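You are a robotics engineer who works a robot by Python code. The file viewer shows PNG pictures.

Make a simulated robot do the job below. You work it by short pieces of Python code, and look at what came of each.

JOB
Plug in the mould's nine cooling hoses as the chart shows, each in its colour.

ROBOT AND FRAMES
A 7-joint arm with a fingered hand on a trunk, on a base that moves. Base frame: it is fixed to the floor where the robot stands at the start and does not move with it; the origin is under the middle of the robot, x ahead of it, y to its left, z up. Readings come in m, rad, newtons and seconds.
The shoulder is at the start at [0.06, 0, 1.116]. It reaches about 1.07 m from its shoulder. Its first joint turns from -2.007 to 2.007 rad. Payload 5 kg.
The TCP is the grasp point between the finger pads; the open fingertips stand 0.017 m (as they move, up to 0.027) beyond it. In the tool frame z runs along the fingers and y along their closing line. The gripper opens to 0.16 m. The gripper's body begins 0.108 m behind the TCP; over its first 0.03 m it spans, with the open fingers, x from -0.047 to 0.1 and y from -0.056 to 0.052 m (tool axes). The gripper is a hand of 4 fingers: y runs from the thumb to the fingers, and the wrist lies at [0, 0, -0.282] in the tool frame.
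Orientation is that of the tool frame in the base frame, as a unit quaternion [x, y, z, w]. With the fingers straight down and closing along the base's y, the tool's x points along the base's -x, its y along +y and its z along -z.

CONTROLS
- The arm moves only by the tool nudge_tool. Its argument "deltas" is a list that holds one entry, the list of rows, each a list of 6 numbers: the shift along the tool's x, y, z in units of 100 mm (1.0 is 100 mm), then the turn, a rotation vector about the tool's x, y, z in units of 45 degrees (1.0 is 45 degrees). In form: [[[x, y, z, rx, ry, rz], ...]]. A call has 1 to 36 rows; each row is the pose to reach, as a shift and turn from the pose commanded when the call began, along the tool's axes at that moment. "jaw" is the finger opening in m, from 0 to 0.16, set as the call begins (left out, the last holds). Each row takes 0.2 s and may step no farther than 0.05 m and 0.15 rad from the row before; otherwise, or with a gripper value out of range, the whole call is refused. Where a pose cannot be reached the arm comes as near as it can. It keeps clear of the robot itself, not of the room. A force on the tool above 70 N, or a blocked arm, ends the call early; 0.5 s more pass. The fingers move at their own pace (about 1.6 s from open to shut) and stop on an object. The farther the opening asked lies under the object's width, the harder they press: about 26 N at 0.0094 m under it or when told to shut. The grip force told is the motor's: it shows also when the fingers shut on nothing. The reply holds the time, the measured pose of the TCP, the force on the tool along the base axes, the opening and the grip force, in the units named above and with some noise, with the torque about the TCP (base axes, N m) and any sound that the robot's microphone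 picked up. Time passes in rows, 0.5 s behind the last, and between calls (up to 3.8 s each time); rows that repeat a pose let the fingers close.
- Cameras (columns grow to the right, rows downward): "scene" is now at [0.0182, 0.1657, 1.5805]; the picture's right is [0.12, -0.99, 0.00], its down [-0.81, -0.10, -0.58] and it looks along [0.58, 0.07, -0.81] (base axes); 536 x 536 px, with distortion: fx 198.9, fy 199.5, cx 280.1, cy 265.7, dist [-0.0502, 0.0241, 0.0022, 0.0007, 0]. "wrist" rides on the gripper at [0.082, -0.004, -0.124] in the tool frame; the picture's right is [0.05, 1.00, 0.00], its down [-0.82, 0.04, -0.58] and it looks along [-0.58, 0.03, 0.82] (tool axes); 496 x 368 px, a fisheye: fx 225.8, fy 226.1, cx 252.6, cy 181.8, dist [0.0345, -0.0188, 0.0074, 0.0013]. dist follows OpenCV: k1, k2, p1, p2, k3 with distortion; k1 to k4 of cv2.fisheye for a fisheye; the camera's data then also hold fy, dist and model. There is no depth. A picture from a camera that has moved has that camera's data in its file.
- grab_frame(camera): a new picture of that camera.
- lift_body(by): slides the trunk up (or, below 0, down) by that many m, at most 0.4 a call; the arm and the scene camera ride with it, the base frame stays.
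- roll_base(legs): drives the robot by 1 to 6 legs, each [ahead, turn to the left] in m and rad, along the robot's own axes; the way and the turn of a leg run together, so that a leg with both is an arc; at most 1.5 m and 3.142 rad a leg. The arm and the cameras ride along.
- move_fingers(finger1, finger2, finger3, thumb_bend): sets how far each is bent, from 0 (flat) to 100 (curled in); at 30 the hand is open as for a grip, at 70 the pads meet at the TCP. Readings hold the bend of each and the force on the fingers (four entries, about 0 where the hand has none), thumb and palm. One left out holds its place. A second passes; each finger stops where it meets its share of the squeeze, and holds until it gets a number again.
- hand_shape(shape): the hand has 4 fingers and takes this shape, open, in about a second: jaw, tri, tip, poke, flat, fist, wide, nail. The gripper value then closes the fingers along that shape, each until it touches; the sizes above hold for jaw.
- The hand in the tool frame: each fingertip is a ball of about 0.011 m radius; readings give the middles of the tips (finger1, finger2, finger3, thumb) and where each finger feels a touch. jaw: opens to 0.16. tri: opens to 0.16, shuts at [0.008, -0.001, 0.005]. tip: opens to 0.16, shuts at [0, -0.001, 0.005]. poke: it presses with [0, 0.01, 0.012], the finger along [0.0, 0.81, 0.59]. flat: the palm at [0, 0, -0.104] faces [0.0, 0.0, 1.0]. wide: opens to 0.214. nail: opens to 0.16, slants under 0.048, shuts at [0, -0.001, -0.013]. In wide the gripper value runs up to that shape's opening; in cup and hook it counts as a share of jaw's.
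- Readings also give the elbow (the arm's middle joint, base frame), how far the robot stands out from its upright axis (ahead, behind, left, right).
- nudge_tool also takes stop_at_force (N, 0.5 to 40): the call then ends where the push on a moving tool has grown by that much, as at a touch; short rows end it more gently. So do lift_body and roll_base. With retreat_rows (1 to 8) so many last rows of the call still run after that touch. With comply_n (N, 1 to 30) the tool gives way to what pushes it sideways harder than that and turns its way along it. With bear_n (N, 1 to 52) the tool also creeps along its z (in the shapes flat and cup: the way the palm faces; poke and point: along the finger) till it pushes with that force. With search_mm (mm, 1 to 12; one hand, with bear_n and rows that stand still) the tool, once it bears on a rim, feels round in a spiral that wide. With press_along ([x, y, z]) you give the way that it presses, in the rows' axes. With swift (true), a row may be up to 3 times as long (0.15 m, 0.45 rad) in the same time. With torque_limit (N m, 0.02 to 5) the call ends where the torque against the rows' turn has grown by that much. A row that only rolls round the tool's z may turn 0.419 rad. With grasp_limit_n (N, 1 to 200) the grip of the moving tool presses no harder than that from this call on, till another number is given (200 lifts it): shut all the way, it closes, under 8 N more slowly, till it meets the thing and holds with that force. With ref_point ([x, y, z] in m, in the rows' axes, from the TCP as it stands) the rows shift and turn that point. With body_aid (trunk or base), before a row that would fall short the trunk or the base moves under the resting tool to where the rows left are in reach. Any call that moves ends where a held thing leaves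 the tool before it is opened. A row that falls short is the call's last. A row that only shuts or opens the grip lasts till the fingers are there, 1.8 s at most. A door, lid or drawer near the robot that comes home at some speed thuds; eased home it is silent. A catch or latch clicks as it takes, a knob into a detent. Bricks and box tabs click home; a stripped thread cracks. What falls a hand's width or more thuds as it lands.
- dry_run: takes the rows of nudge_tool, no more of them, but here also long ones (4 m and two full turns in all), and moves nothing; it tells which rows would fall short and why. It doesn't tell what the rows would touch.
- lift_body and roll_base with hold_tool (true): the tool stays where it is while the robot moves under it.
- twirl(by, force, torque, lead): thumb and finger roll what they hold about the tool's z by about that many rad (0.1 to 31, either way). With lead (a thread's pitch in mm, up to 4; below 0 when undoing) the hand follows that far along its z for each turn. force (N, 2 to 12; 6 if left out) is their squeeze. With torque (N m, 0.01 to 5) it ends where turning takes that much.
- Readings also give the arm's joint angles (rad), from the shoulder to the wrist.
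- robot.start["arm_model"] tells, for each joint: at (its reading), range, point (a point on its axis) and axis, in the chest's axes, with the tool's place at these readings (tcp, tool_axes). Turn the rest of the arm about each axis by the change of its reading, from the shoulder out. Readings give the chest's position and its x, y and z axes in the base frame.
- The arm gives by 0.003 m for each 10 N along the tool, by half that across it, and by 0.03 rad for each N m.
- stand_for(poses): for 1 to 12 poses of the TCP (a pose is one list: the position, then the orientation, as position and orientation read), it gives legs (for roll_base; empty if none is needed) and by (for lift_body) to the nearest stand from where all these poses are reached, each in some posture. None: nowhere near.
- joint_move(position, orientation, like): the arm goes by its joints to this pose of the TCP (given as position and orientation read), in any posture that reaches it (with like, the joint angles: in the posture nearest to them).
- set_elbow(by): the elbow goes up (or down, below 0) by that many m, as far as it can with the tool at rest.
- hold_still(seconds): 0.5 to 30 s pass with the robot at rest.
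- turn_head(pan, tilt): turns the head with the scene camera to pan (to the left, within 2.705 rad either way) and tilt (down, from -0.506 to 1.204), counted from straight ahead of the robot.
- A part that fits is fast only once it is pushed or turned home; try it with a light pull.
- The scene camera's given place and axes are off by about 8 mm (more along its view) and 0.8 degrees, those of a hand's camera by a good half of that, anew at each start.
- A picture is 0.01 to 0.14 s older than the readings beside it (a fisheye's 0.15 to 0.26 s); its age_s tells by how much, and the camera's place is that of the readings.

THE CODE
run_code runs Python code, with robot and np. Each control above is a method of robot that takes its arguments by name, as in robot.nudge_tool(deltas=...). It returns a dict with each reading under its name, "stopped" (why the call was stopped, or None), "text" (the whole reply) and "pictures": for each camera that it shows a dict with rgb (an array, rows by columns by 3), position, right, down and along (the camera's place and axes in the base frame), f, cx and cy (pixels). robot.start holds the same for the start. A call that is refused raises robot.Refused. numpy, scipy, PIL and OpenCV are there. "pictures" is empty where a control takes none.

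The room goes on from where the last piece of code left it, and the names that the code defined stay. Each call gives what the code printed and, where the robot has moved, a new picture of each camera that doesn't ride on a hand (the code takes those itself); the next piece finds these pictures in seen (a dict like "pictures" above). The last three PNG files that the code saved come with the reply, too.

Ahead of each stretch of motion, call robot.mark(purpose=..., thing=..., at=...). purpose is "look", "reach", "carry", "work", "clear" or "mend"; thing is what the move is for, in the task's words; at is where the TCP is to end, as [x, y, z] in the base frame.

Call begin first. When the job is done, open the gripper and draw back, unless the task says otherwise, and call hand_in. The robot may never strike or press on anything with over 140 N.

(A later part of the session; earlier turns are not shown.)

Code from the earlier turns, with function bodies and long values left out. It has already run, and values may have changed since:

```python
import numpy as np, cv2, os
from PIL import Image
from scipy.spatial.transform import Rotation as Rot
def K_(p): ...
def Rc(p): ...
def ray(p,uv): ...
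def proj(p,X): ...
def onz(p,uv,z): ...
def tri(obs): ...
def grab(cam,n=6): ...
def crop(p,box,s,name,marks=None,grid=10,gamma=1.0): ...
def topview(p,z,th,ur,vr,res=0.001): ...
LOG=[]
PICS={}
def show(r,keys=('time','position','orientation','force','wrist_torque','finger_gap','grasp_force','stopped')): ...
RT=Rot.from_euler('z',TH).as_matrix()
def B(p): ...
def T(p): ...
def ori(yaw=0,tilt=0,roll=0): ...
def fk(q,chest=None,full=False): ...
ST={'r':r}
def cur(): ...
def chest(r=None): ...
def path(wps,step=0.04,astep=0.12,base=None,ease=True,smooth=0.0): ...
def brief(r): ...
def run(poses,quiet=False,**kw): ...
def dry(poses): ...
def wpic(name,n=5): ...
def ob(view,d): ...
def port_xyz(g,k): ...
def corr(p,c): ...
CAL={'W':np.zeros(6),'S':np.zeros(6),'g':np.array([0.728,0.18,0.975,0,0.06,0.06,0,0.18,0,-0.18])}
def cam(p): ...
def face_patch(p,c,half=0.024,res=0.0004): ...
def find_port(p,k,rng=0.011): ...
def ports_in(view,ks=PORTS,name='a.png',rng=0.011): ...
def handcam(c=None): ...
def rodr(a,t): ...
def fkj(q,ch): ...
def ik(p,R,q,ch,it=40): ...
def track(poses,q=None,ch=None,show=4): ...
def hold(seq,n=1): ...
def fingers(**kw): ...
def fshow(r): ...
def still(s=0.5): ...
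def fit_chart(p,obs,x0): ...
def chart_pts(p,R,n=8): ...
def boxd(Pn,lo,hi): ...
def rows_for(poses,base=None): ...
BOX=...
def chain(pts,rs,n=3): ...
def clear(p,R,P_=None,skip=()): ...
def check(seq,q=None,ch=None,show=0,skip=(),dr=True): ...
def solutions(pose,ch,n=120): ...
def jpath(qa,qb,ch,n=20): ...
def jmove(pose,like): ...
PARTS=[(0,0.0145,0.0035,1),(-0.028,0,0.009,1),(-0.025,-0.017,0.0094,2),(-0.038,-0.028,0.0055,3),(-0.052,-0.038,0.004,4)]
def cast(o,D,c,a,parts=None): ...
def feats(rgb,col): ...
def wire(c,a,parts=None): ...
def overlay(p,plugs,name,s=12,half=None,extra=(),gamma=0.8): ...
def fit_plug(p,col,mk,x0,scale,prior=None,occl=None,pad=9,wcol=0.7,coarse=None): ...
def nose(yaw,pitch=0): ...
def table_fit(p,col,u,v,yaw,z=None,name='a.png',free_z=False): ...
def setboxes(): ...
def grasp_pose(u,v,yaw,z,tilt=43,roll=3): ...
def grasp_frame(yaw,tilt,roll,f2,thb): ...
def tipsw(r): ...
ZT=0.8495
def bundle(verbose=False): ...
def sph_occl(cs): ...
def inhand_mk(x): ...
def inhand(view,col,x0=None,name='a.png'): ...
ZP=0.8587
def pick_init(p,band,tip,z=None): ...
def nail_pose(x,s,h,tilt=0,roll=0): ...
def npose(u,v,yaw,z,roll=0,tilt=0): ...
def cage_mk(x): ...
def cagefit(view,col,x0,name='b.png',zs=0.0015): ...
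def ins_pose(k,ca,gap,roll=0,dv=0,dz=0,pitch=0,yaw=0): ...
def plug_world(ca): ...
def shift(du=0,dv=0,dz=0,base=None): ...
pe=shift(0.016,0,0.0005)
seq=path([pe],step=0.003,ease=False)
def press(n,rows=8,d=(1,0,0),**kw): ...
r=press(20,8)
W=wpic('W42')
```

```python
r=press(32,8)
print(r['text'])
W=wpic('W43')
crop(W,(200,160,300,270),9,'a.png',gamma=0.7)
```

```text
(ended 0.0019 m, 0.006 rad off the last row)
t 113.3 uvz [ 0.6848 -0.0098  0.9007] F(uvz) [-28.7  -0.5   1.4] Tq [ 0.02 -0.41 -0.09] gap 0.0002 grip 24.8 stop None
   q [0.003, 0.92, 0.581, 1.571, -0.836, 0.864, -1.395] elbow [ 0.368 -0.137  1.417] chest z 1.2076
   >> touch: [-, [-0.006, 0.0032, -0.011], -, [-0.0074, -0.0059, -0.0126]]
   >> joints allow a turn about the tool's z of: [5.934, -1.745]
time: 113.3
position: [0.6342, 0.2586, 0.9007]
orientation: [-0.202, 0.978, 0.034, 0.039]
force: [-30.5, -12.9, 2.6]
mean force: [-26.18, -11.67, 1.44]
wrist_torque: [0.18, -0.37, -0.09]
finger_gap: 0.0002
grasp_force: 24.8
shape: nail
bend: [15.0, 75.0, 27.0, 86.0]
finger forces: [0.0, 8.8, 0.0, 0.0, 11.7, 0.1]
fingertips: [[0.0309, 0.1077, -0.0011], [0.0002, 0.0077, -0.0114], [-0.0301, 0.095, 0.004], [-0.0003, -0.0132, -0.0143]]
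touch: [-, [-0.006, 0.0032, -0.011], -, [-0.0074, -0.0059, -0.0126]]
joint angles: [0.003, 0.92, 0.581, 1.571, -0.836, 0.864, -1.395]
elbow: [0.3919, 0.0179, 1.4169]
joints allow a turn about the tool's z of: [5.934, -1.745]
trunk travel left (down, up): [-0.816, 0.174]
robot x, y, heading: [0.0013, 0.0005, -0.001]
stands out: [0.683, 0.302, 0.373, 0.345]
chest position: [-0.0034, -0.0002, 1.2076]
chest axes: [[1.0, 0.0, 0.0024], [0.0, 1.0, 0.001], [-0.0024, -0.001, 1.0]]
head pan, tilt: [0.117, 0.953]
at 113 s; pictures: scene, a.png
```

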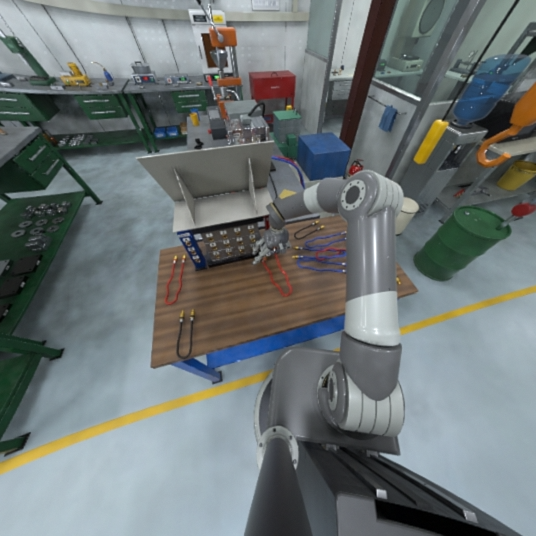

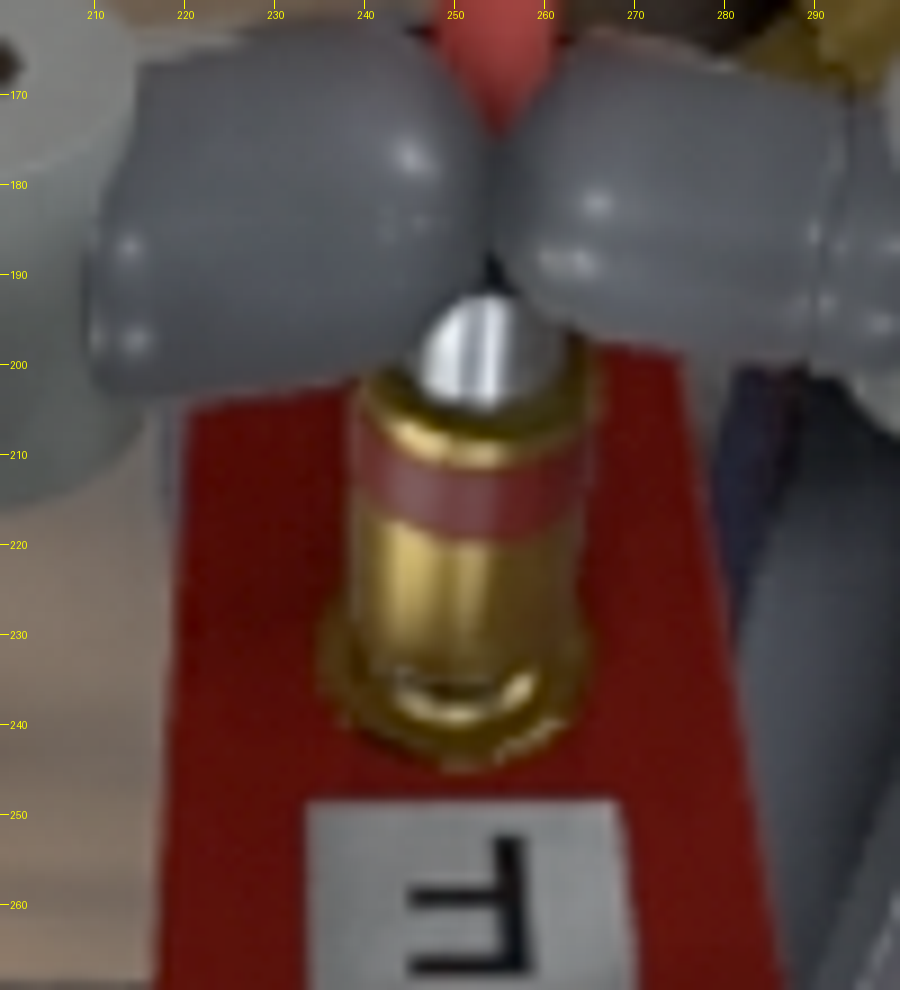

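```python
def pressmv(n,seq,d=(1,0,0),**kw):
    R=ST['cmd'][1]
    dd=R.T@(RT@np.array(d,float)); dd/=np.linalg.norm(dd)
    return run(seq,bear_n=n,press_along=[float(x) for x in dd],**kw)
seq=[shift(0,0,z) for z in (0.0006,0.0012,0.0018,0.0025)]
r=pressmv(20,hold(seq,5))
print(r['text'])
W=wpic('W44')
crop(W,(200,160,300,270),9,'a.png',gamma=0.7)
```

```text
(ended 0.0036 m, 0.005 rad off the last row)
t 115.5 uvz [ 0.6884 -0.0104  0.9028] F(uvz) [-19.   -0.5   0.9] Tq [-0.01 -0.25 -0.06] gap 0.0002 grip 24.5 stop None
   q [0.003, 0.916, 0.583, 1.564, -0.834, 0.871, -1.401] elbow [ 0.365 -0.131  1.417] chest z 1.2067
   >> touch: [-, [-0.0074, 0.0027, -0.0102], -, [-0.0078, -0.0071, -0.0127]]
   >> joints allow a turn about the tool's z of: [5.934, -1.745]
   >> heard: snap
time: 115.5
position: [0.6377, 0.2594, 0.9028]
orientation: [-0.203, 0.978, 0.033, 0.041]
force: [-17.2, -8.5, 0.7]
mean force: [-17.32, -7.9, 0.93]
wrist_torque: [0.09, -0.23, -0.06]
finger_gap: 0.0002
grasp_force: 24.5
shape: nail
bend: [15.0, 75.0, 27.0, 86.0]
finger forces: [0.1, 4.4, 0.0, 0.0, 7.3, 0.1]
fingertips: [[0.0309, 0.1077, -0.0011], [0.0002, 0.0077, -0.0114], [-0.0301, 0.095, 0.004], [0.0003, -0.0141, -0.0136]]
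touch: [-, [-0.0074, 0.0027, -0.0102], -, [-0.0078, -0.0071, -0.0127]]
joint angles: [0.003, 0.916, 0.583, 1.564, -0.834, 0.871, -1.401]
elbow: [0.3873, 0.0216, 1.4166]
joints allow a turn about the tool's z of: [5.934, -1.745]
trunk travel left (down, up): [-0.816, 0.174]
robot x, y, heading: [0.0013, 0.0005, -0.001]
stands out: [0.685, 0.302, 0.375, 0.345]
chest position: [-0.0019, -0.0006, 1.2067]
chest axes: [[1.0, 0.0, 0.0013], [0.0, 1.0, 0.0006], [-0.0013, -0.0006, 1.0]]
head pan, tilt: [0.117, 0.953]
heard: snap
at 115 s; pictures: scene, a.png
```

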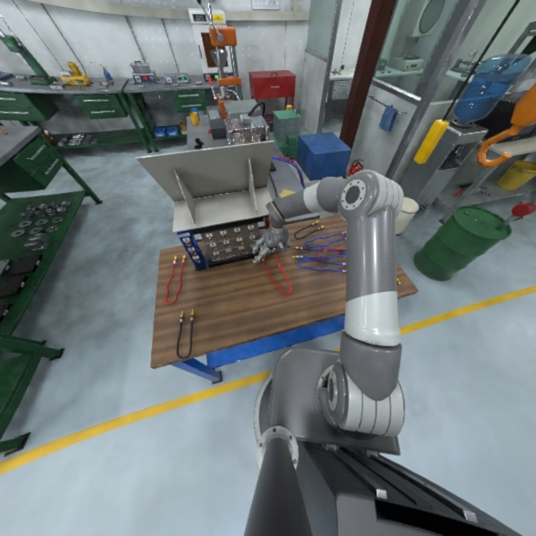

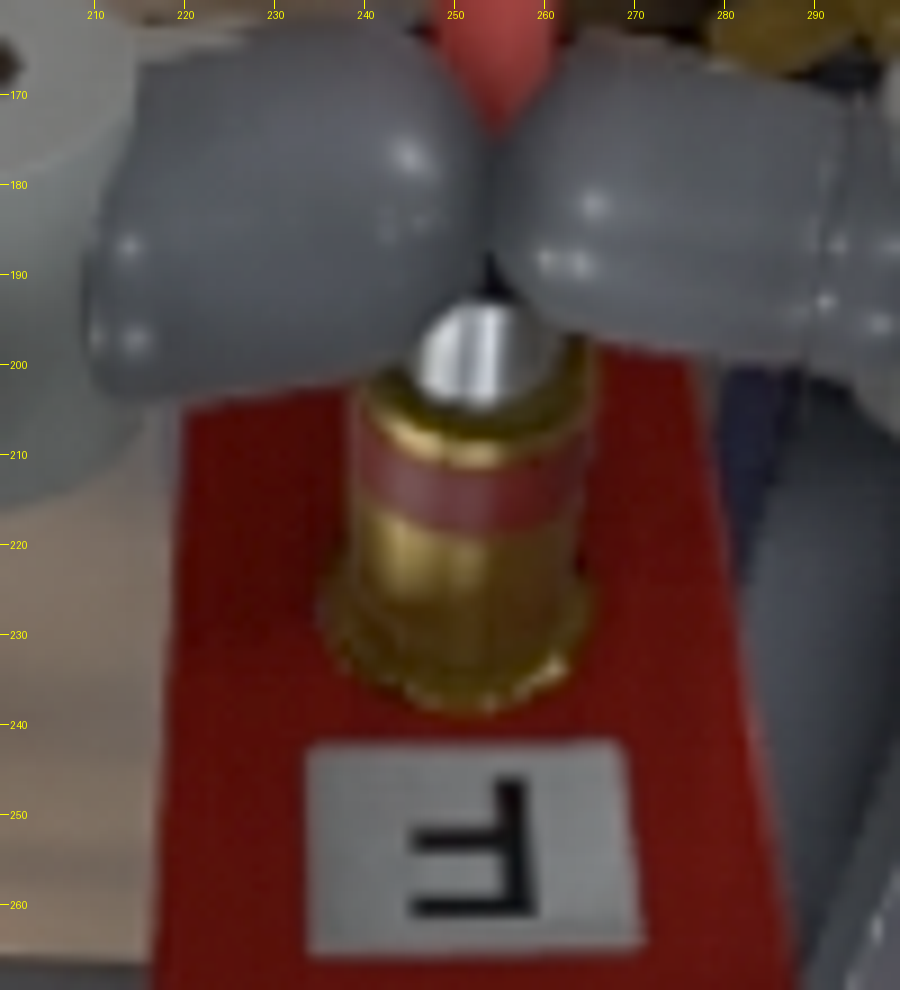

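```python
SEAT={'F':cur()}
p_,R_=cur()
print(R_.T@(port_xyz(CAL['g'],'F')-p_), R_.T@RT[:,0])
Image.fromarray(W['rgb'].astype(np.uint8)).resize((1240,920),Image.LANCZOS).save('a.png')
print(ports_in('W44',['E','9','6'],name='c.png'))
c_=cam(W)
print([proj(c_,port_xyz(CAL['g'],k)) for k in ['F','E','9','6']])
S_=grab('scene')
crop(S_,(220,200,340,320),8,'b.png')
print(PARTS)
```

```text
[-0.0443 -0.0011 -0.0074] [-0.9956 -0.0101  0.0932]
{'E': (array([254.1092, 303.5326], dtype=float32), np.float32(0.64612)), '9': (array([475.8634, 211.2254], dtype=float32), np.float32(0.7689129)), '6': (array([478.1752, 259.4613], dtype=float32), np.float32(0.8483563))}
[array([249.8494, 224.7435]), array([254.074 , 302.9115]), array([475.5174, 210.7564]), array([477.7973, 259.2048])]
[(0, 0.0145, 0.0035, 1), (-0.028, 0, 0.009, 1), (-0.025, -0.017, 0.0094, 2), (-0.038, -0.028, 0.0055, 3), (-0.052, -0.038, 0.004, 4)]
at 115 s; pictures: a.png, c.png, b.png
```

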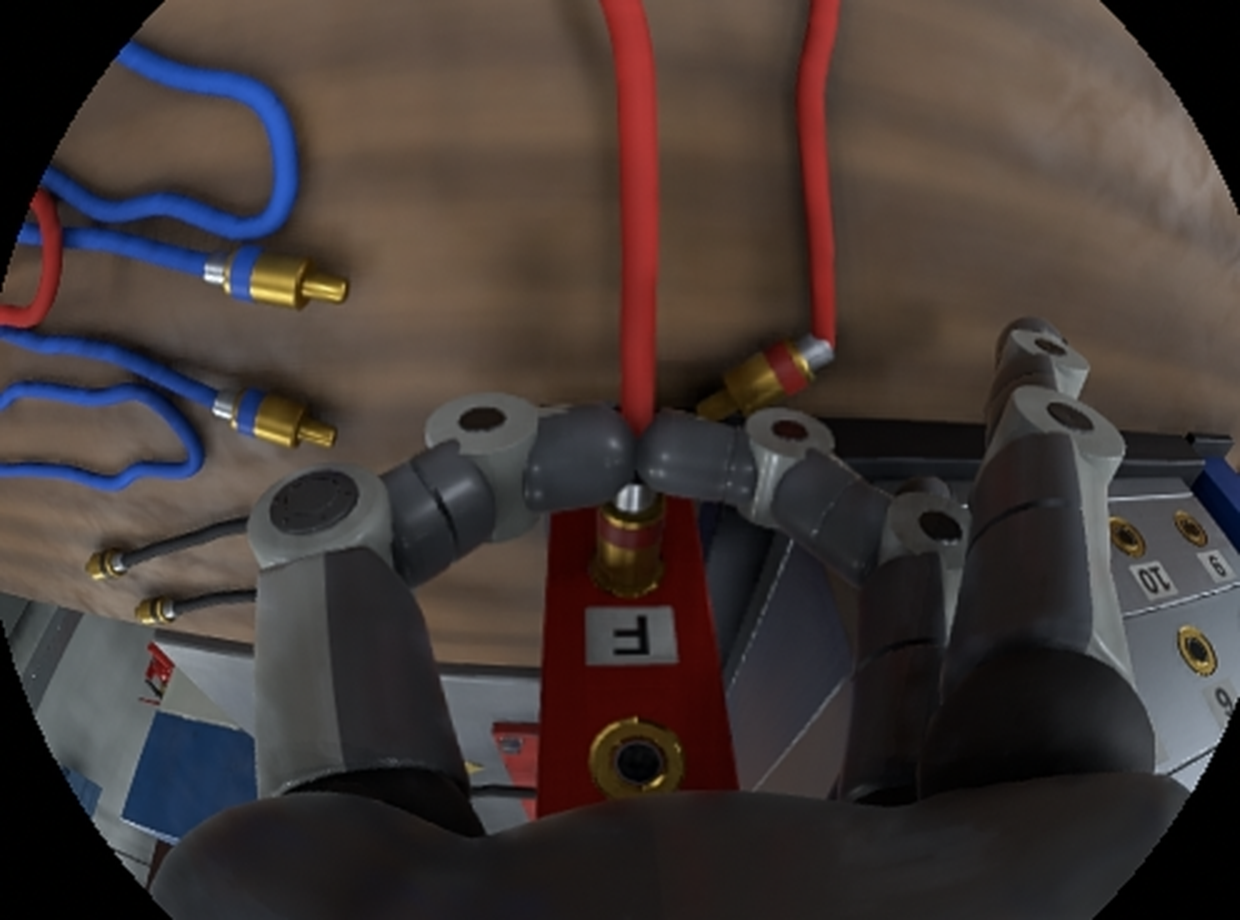

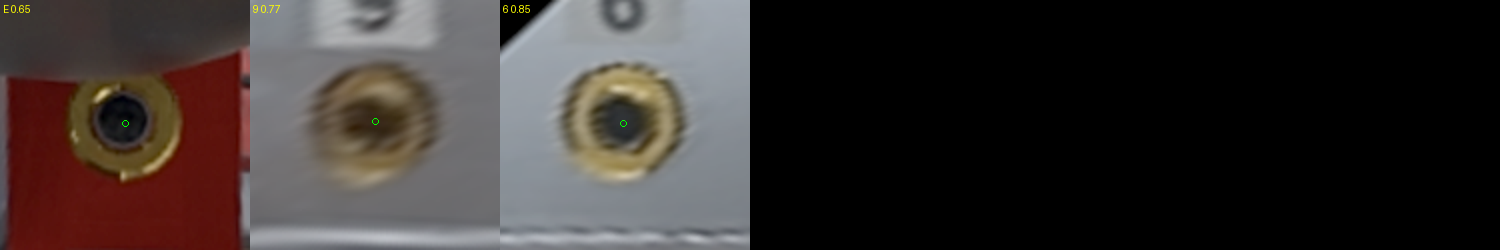

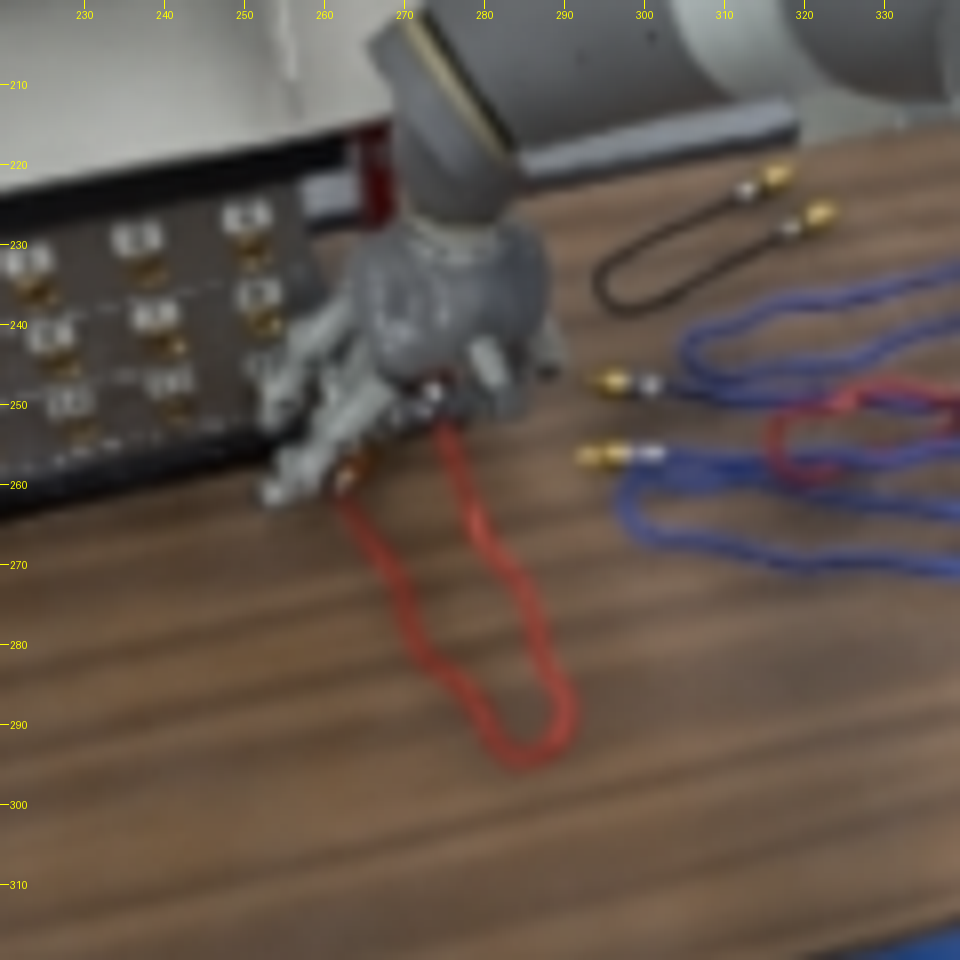

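```python
Hc=handcam()
def onx(uv,x):
    d=ray(Hc,uv); 
    if isinstance(d,tuple): d=d[-1]
    o=np.array(Hc['position']); t=(x-o[0])/d[0]; return o+t*d
for nm,uv,x in [('th dist',(482/2.5,418/2.5),0.012),('th mid',(315/2.5,502/2.5),0.014),('f2 dist',(790/2.5,430/2.5),0.011),('f2 mid',(940/2.5,525/2.5),0.012),('f1 dist',(1050/2.5,346/2.5),0.041),('f1 mid',(1072/2.5,416/2.5),0.042),('th tip',(592/2.5,460/2.5),0.0),('f2 tip',(672/2.5,455/2.5),0.0)]:
    print(nm,onx(uv,x))
for uv in [(712,408),(785,368),(825,348),(822,300),(815,100),(825,10)]:
    print(uv,T(onz(c_,np.array(uv)/2.5,ZP)),T(onz(c_,np.array(uv)/2.5,ZT+0.004)))
print(pick_init(W,(785/2.5,368/2.5),(705/2.5,412/2.5)))
print(BOX)
for nm in ['W31','W32','W33']:
    print(nm,T(PICS[nm]['tool'][0]),PICS[nm]['tips'])
Image.fromarray(PICS['W32']['rgb'].astype(np.uint8)).resize((1240,920),Image.LANCZOS).save('a.png')
```

```text
th dist [ 0.012  -0.0358 -0.0174]
th mid [ 0.014  -0.0619 -0.0514]
f2 dist [ 0.011   0.0355 -0.0165]
f2 mid [ 0.012   0.0596 -0.0506]
f1 dist [ 0.041   0.0976 -0.0202]
f1 mid [ 0.042   0.0744 -0.0561]
th tip [ 0.     -0.0107 -0.0158]
f2 tip [ 0.      0.0087 -0.0126]
(712, 408) [0.7152 0.0211 0.8587] [0.719  0.0225 0.8535]
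(785, 368) [0.6972 0.0448 0.8587] [0.7004 0.0469 0.8535]
(825, 348) [0.6883 0.0577 0.8587] [0.6912 0.0603 0.8535]
(822, 300) [0.6703 0.0521 0.8587] [0.6726 0.0545 0.8535]
(815, 100) [0.6077 0.0374 0.8587] [0.608  0.0393 0.8535]
(825, 10) [0.5815 0.0366 0.8587] [0.581  0.0384 0.8535]
(np.float64(0.6929384624774106), np.float64(0.04523310300273142), np.float64(-52.000003246787735))
{'table': ([0.32, -0.63, 0.8], [0.92, 0.57, 0.8495]), 'mould': ([np.float64(0.7350853546092486), 0.054, 0.85], [0.9, 0.294, 1.085]), 'top': ([np.float64(0.7250853546092486), 0.025, 1.085], [0.9, 0.324, 1.108]), 'bot': ([np.float64(0.7230853546092486), 0.025, 0.85], [0.9, 0.324, 0.872]), 'red': ([np.float64(0.7350853546092486), -0.036, 0.85], [0.785, 0.014, 1.097]), 'blue': ([np.float64(0.7350853546092486), 0.334, 0.85], [0.785, 0.384, 1.097]), 'foot': ([0.724, -0.04, 1.115], [0.92, 0.39, 1.125]), 'chart': ([0.735, -0.04, 1.115], [0.92, 0.39, 1.39])}
W31 [ 0.5172 -0.1018  0.9243] [[0.0302, 0.125, -0.0153], [0.0, 0.0206, -0.0118], [-0.0302, 0.1246, -0.0146], [-0.0002, -0.0234, -0.014]]
W32 [ 0.5122 -0.1013  0.8504] [[0.0305, 0.1089, -0.0025], [0.0004, 0.0103, -0.0115], [-0.0304, 0.1083, -0.0018], [0.0, -0.0154, -0.0143]]
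W33 [ 0.586  -0.0225  0.8549] [[0.0303, 0.1106, -0.0043], [-0.0005, 0.0108, -0.0109], [-0.0305, 0.1096, -0.0029], [-0.0001, -0.0165, -0.0134]]
at 115 s; pictures: a.png
```

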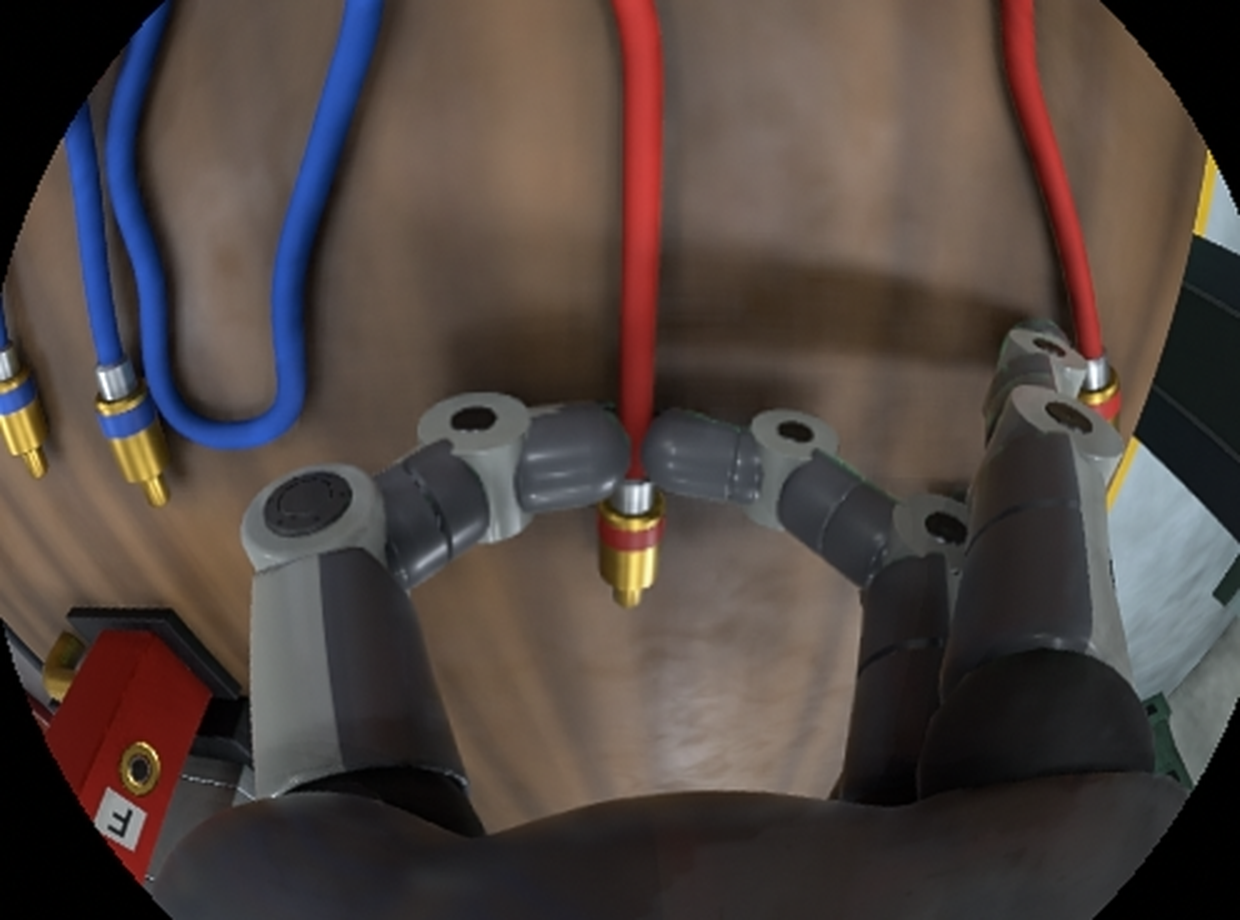

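```python
ST['n']=0
def sync(reset=False):
    if reset: ST['n']=0
    ST['n']+=1
    K=max(1.0/ST['n'],0.35)
    p,R=cur(); p0,R0=ST['cmd']
    rv=Rot.from_matrix(R0.T@R).as_rotvec()
    ST['cmd']=(p0+K*(p-p0), R0@Rot.from_rotvec(K*rv).as_matrix())
    return RT.T@(p-p0)
# capsule model of the hand in the nail shape (tool frame)
def nailcaps(op=0.0):
    o=op/2
    C=[]
    def ch(pts,rs,nm):
        for i in range(len(pts)-1): C.append((np.array(pts[i]),np.array(pts[i+1]),rs[i],nm+str(i)))
    ch([(0,-0.0154-o,-0.0143),(0,-0.038-o,-0.0174),(0,-0.062-0.6*o,-0.0514),(0,-0.042,-0.11)],[0.012,0.013,0.015],'th')
    ch([(0,0.0103+o,-0.0115),(0,0.0355+o,-0.0165),(0,0.060+0.6*o,-0.0506),(0,0.042,-0.11)],[0.011,0.012,0.013],'f2')
    for x,nm in((0.03,'f1'),(-0.03,'f3')):
        if op>0: ch([(x,0.125,-0.015),(x,0.108,-0.03),(x,0.079,-0.06),(x,0.042,-0.11)],[0.011,0.012,0.013],nm)
        else: ch([(x,0.106,-0.001),(x,0.095,-0.02),(x,0.074,-0.056),(x,0.042,-0.11)],[0.011,0.012,0.013],nm)
    for y in(-0.035,0,0.035):
        ch([(-0.028,y,-0.125),(-0.028,y,-0.16)],[0.021],'body'); ch([(0.08,y*0.5,-0.125),(0.08,y*0.5,-0.14)],[0.021],'cam')
    ch([(0,0,-0.16),(0,0,-0.282)],[0.045],'wrist')
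    P=[];Rr=[];N=[]
    for a,b,r_,nm in C:
        n=max(2,int(np.linalg.norm(b-a)/0.006)+1)
        for t in np.linspace(0,1,n): P.append(a+t*(b-a)); Rr.append(r_); N.append(nm)
    return np.array(P),np.array(Rr),N
NC={0:nailcaps(0),1:nailcaps(0.02)}
PLUGGED=['F']
def segd(X,a,b):
    t=np.clip((X-a)@(b-a)/((b-a)@(b-a)),0,1); return np.linalg.norm(X-a-t[:,None]*(b-a),axis=1)
def nclear(pose,op=0,skip=()):
    P,Rr,N=NC[op]; p,R=pose
    X=(P@R.T+p)@RT
    out={}
    for k,(lo,hi) in BOX.items():
        if k in skip: continue
        lo=np.array(lo,float);hi=np.array(hi,float)
        q=np.maximum(lo-X,X-hi); d=np.linalg.norm(np.maximum(q,0),axis=1)+np.minimum(q.max(1),0)-Rr
        i=d.argmin(); out[k]=(round(float(d[i]),4),N[i])
    for k in PLUGGED:
        if k in skip: continue
        c=T(port_xyz(CAL['g'],k)); e=np.array([1.0,0,0])
        d=np.minimum(segd(X,c-0.004*e,c-0.020*e)-0.0087,segd(X,c-0.02*e,c-0.032*e)-0.0055)-Rr; i=d.argmin(); out['plug'+k]=(round(float(d[i]),4),N[i])
        d=segd(X,c-0.04*e,c-0.12*e)-0.004-Rr; i=d.argmin(); out['hose'+k]=(round(float(d[i]),4),N[i])
    return dict(sorted(out.items(),key=lambda kv:kv[1][0])[:4])
print(nclear(cur(),0,skip=('F',)))
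for yaw,tilt,roll in[(3,3,3),(3,4,4),(6,3,3)]:
    g=npose(0.677,0.055,yaw,ZT+0.0125,roll=roll,tilt=tilt)
    print(T(g[0]),nclear(g,0),nclear(g,1))
print([l for l in LOG if 'nail' in l][-9][:600])
```

```text
{'mould': (0.007, 'f30'), 'red': (0.0095, 'body0'), 'foot': (0.0103, 'wrist0'), 'top': (0.0106, 'body0')}
[0.6776 0.0571 0.8491] {'hoseF': (-0.0099, 'th2'), 'table': (-0.0064, 'f10'), 'plugF': (0.0036, 'th2'), 'bot': (0.0098, 'f31')} {'hoseF': (-0.014, 'th2'), 'table': (0.0005, 'th0'), 'plugF': (0.0024, 'th2'), 'bot': (0.0119, 'f30')}
[0.6778 0.0573 0.8492] {'hoseF': (-0.0108, 'th2'), 'table': (-0.005, 'f10'), 'plugF': (0.0044, 'th2'), 'bot': (0.01, 'f30')} {'hoseF': (-0.015, 'th2'), 'table': (0.0001, 'th0'), 'plugF': (0.0033, 'th2'), 'bot': (0.0121, 'f30')}
[0.6775 0.0571 0.8491] {'hoseF': (-0.0098, 'th2'), 'table': (-0.0064, 'f10'), 'plugF': (0.0008, 'th2'), 'red': (0.0112, 'body0')} {'hoseF': (-0.0139, 'th2'), 'plugF': (-0.0008, 'th2'), 'table': (0.0005, 'th0'), 'red': (0.0112, 'body0')}
time: 97.6
position: [0.5482, 0.2083, 0.8549]
orientation: [-0.35, 0.935, 0.049, -0.006]
force: [0.6, -0.6, -0.5]
wrist_torque: [0.0, 0.02, 0.03]
finger_gap: 0.0012
grasp_force: 4.8
shape: nail
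bend: [12.0, 74.0, 13.0, 60.0]
finger forces: [0.0, 0.6, 0.0, 0.0, 0.0, 0.1]
fingertips: [[0.0303, 0.1106, -0.0043], [-0.0005, 0.0108, -0.0109], [-0.0305, 0.1096, -0.0029], [-0.0001, -0.0165, -0.0134]]
touch: [-, [-0.0069, 0.0057, -0.0077], -, -]
joint angles: [0.154, 0.909, 0.646, 1.831, -0.89, 0.761, -1.614]
elbow: [0.3845, -0.0299, 1.4189]
joints allow a turn about the tool's z of: [6.283, -1.571]
tr
at 115 s; pictures: none, as the robot has not moved
```

```python
robot.mark(purpose='work',thing='light pull on the red plug in port F',at=[float(x) for x in shift(-0.008,0,0)[0]])
r=run([shift(-0.005,0,0),shift(-0.009,0,0),shift(-0.012,0,0)],grasp_limit_n=25)
ST['cmd']=cur(); ST['n']=1
print(r['force'], r['text'].split('touch:')[1][:80])
W=wpic('W45',3); crop(W,(200,160,300,270),9,'b.png',gamma=0.7)
```

```text
t 116.3 uvz [ 0.6879 -0.0115  0.9041] F(uvz) [ 4.5  0.1 -0.3] Tq [0.   0.01 0.02] gap 0.0002 grip 25.6 stop None
   q [0.009, 0.904, 0.585, 1.585, -0.834, 0.857, -1.395] elbow [ 0.358 -0.133  1.421] chest z 1.207
   >> touch: [-, [-0.0071, 0.0031, -0.0098], -, [-0.0088, -0.0078, -0.0119]]
   >> joints allow a turn about the tool's z of: [5.934, -1.745]
[4.1, 1.8, -0.3]  [-, [-0.0071, 0.0031, -0.0098], -, [-0.0088, -0.0078, -0.0119]]
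joint angles: [
at 116 s; pictures: scene, b.png
```

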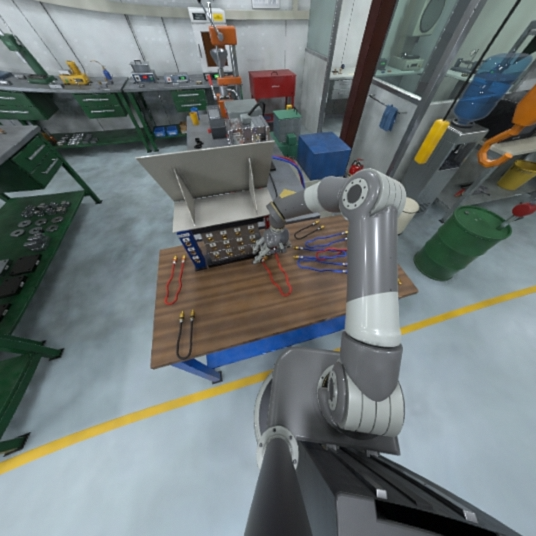

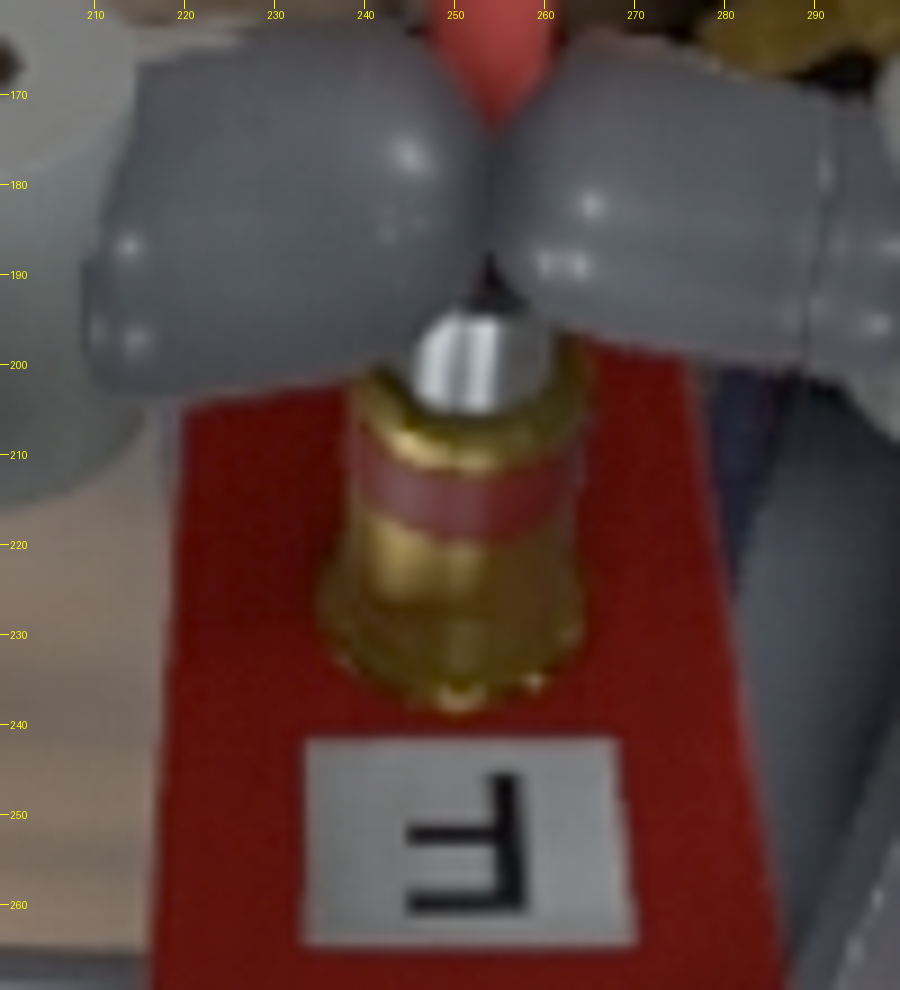

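```python
ST['cmd']=shift(-0.002,0,0)
hv=npose(0.668,0.055,2,ZT+0.0125+0.085,roll=5,tilt=2.5)
robot.mark(purpose='clear',thing='red hose in port F',at=[float(x) for x in shift(-0.004,0.003,0.028)[0]])
seq=hold([ST['cmd']],1)+hold(path([shift(-0.004,0.003,0.028),hv],step=0.02,smooth=1.0))
for s_ in seq: print(T(s_[0]),nclear(s_,1))
check(seq)
robot.mark(purpose='reach',thing='free plug of the red hose',at=[float(x) for x in hv[0]])
r=run(seq,jaw=0.02)
print(sync(True))
W=wpic('W46')
Image.fromarray(W['rgb'].astype(np.uint8)).resize((1240,920),Image.LANCZOS).save('a.png')
```

```text
[ 0.6859 -0.0115  0.9041] {'hoseF': (0.005, 'f20'), 'plugF': (0.0087, 'f20'), 'mould': (0.0116, 'f30'), 'red': (0.0125, 'body0')}
[ 0.6859 -0.0115  0.9041] {'hoseF': (0.005, 'f20'), 'plugF': (0.0087, 'f20'), 'mould': (0.0116, 'f30'), 'red': (0.0125, 'body0')}
[ 0.6847 -0.0106  0.9127] {'hoseF': (0.0085, 'f20'), 'top': (0.0101, 'body0'), 'plugF': (0.0122, 'f20'), 'mould': (0.0129, 'f30')}
[ 0.6818 -0.0061  0.929 ] {'top': (0.0097, 'body0'), 'foot': (0.0148, 'wrist0'), 'mould': (0.0158, 'f30'), 'red': (0.0163, 'body0')}
[0.678  0.0104 0.9327] {'top': (0.0108, 'body0'), 'hoseF': (0.0154, 'th0'), 'foot': (0.0156, 'wrist0'), 'red': (0.0176, 'body0')}
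[0.6741 0.0299 0.9333] {'top': (0.0122, 'body0'), 'foot': (0.0165, 'wrist0'), 'hoseF': (0.0165, 'th0'), 'red': (0.0192, 'body0')}
[0.6702 0.0489 0.9339] {'top': (0.0132, 'body0'), 'foot': (0.0174, 'wrist0'), 'hoseF': (0.0179, 'th1'), 'red': (0.0208, 'body0')}
[0.6685 0.0575 0.9342] {'top': (0.0138, 'body0'), 'foot': (0.0178, 'wrist0'), 'red': (0.0215, 'body0'), 'hoseF': (0.0216, 'th1')}
[0.6685 0.0575 0.9342] {'top': (0.0138, 'body0'), 'foot': (0.0178, 'wrist0'), 'red': (0.0215, 'body0'), 'hoseF': (0.0216, 'th1')}
rows 9 ik err 0.000 limit margin 0.96 max dq 0.03 min clear (0.005, 'top', 'body') row 5 end (0.0067, 'top', 'body') q [-0.05  0.87  0.64  1.58 -0.8   0.96 -1.39] elbow [ 0.36 -0.11  1.43]
  dry: every row is in reach
t 119.4 uvz [0.6653 0.0581 0.9335] F(uvz) [0.7 0.3 0.2] Tq [-0.   -0.01  0.01] gap 0.0204 grip 0.0 stop None
   q [-0.058, 0.864, 0.634, 1.587, -0.794, 0.962, -1.395] elbow [ 0.36  -0.109  1.432] chest z 1.207
   >> joints allow a turn about the tool's z of: [6.109, -1.745]
[-0.0032  0.0005 -0.0007]
at 119 s; pictures: scene, a.png
```

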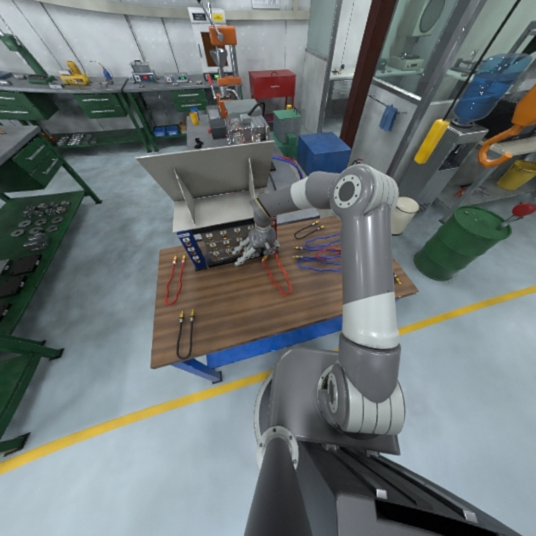

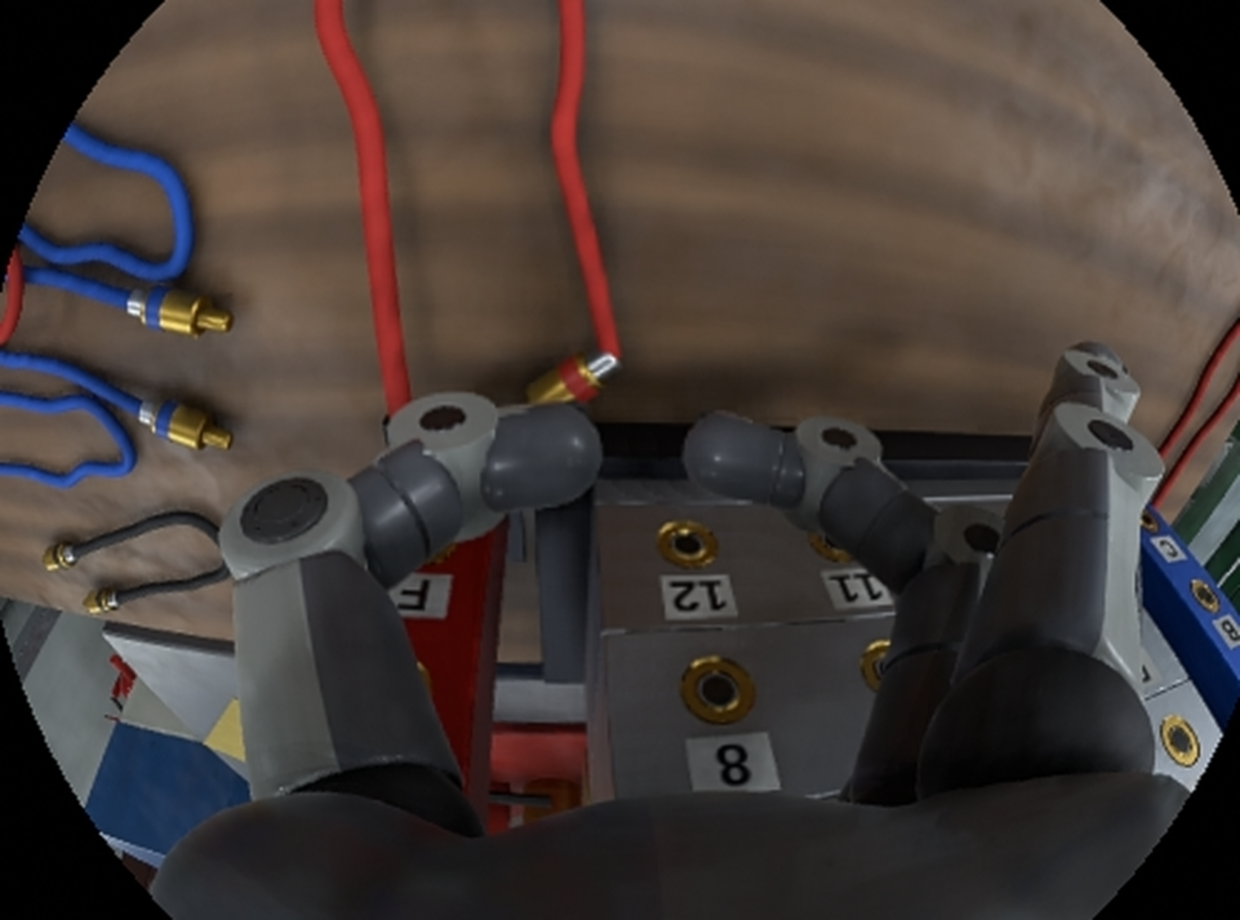

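```python
c_=cam(W)
crop(W,(195,100,275,180),11,'a.png')
for uv in [(245,143.5),(243,132),(238,112),(232,153)]:
    print(uv,T(onz(c_,np.array(uv),ZP)))
print(ports_in('W46',['12','8'],name='b.png'),[proj(c_,port_xyz(CAL['g'],k)) for k in ['12','8']])
print(tri([(cam(PICS['W44']),np.array([330.5,139])),(c_,np.array([245.5,143.5]))]))
print(RT.T@PICS['W32']['tool'][1])
```

```text
(245, 143.5) [0.6875 0.0592 0.8587]
(243, 132) [0.6751 0.0565 0.8587]
(238, 112) [0.655  0.0508 0.8587]
(232, 153) [0.6987 0.0467 0.8587]
{'12': (array([274.826, 216.933], dtype=float32), np.float32(0.68396413)), '8': (array([287.2417, 275.7641], dtype=float32), np.float32(0.7126104))} [array([272.2886, 216.9797]), array([283.8703, 274.6239])]
(array([0.6116, 0.3248, 0.8547]), [array([ 0. , -0.3]), array([-0. ,  0.3])])
[[-0.1597 -0.9855 -0.0567]
 [-0.9872  0.1595  0.0075]
 [ 0.0016  0.0571 -0.9984]]
at 119 s; pictures: a.png, b.png
```

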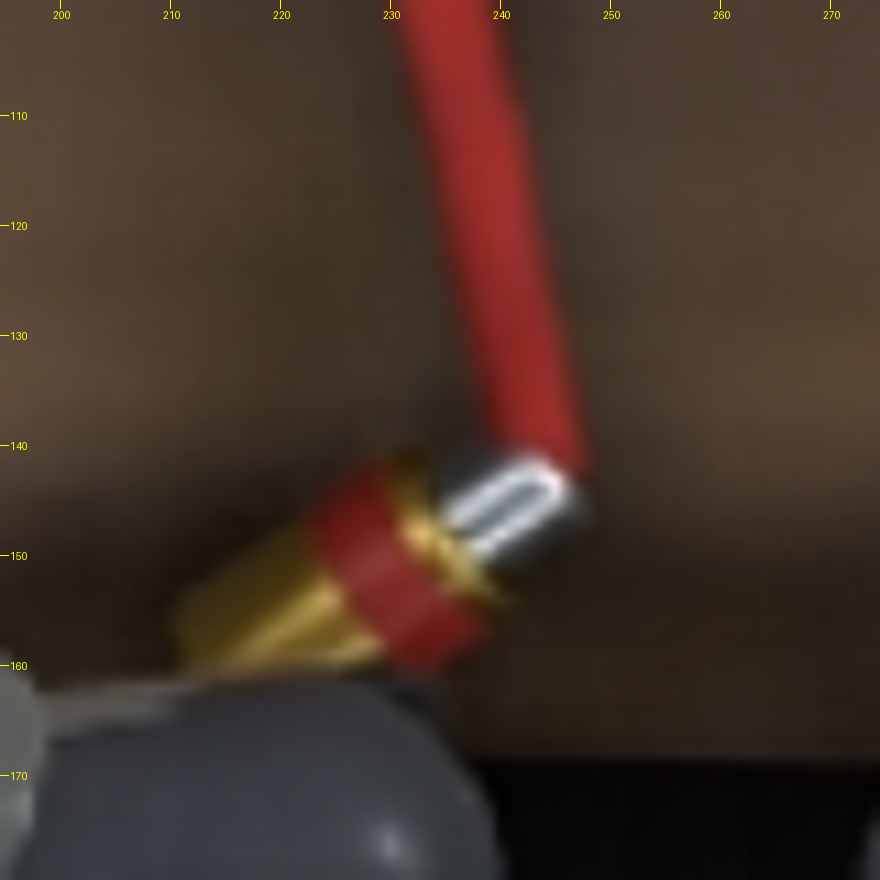

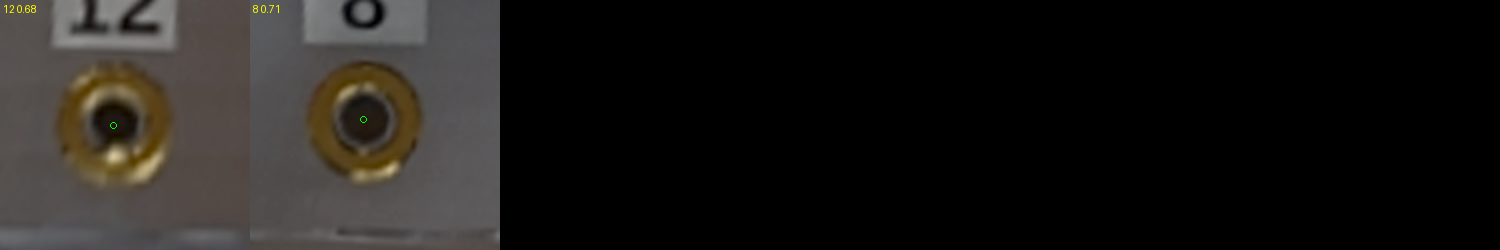

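```python
g=npose(0.677,0.0565,2,ZT+0.0125,roll=4,tilt=2)
g1=shift(-0.003,0.0,0.02,base=g)
print(nclear(g,1))
robot.mark(purpose='reach',thing='free plug of the red hose',at=[float(x) for x in g[0]])
r=run(path([g1],step=0.025))
print(r['force'])
r=run(path([shift(0,0,0.008,base=g),shift(0,0,-0.002,base=g)],step=0.005,ease=False),stop_at_force=5)
print(r['force'],r['text'].split('finger forces:')[1][:330])
W=wpic('W47')
Image.fromarray(W['rgb'].astype(np.uint8)).resize((1240,920),Image.LANCZOS).save('a.png')
```

```text
{'hoseF': (-0.0134, 'th2'), 'table': (0.0001, 'th0'), 'plugF': (0.0028, 'th2'), 'bot': (0.0097, 'f30')}
t 120.7 uvz [0.6761 0.059  0.8734] F(uvz) [ 0.1  0.9 10. ] Tq [-0.75 -0.11 -0.07] gap 0.0208 grip 0.1 stop None
   q [-0.129, 0.974, 0.56, 1.532, -0.838, 0.895, -1.332] elbow [ 0.387 -0.093  1.397] chest z 1.2073
   >> joints allow a turn about the tool's z of: [5.76, -1.745]
[-0.3, 0.9, 10.0]
   (ended 0.0256 m, 0.031 rad off the last row)
t 121.8 uvz [0.6768 0.0596 0.8727] F(uvz) [-0.6  1.7  6.7] Tq [-0.59 -0.11 -0.09] gap 0.0203 grip 0.0 stop stopped in row 3: the force on the tool changed by as much as was asked; the commanded pose now lies on the row's line, as far along as the tool got
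   q [-0.143, 0.972, 0.548, 1.531, -0.841, 0.89, -1.312] elbow [ 0.388 -0.09   1.395] chest z 1.2071
   >> joints allow a turn about the tool's z of: [5.76, -1.745]
   >> stopped in row 3: the force on the tool changed by as much as was asked; the commanded pose now lies on the row's line, as far along as the tool got
[-1.2, 1.3, 6.7]  [0.0, 0.0, 0.1, 0.0, 0.0, 0.1]
fingertips: [[0.0301, 0.1228, -0.0128], [-0.0001, 0.0201, -0.0113], [-0.0295, 0.125, -0.0149], [-0.0002, -0.0214, -0.0142]]
joint angles: [-0.143, 0.972, 0.548, 1.531, -0.841, 0.89, -1.312]
elbow: [0.3926, 0.0686, 1.3953]
joints allow a turn about the tool's z of: [5.76, -1.745]
trunk travel left
at 122 s; pictures: scene, a.png
```

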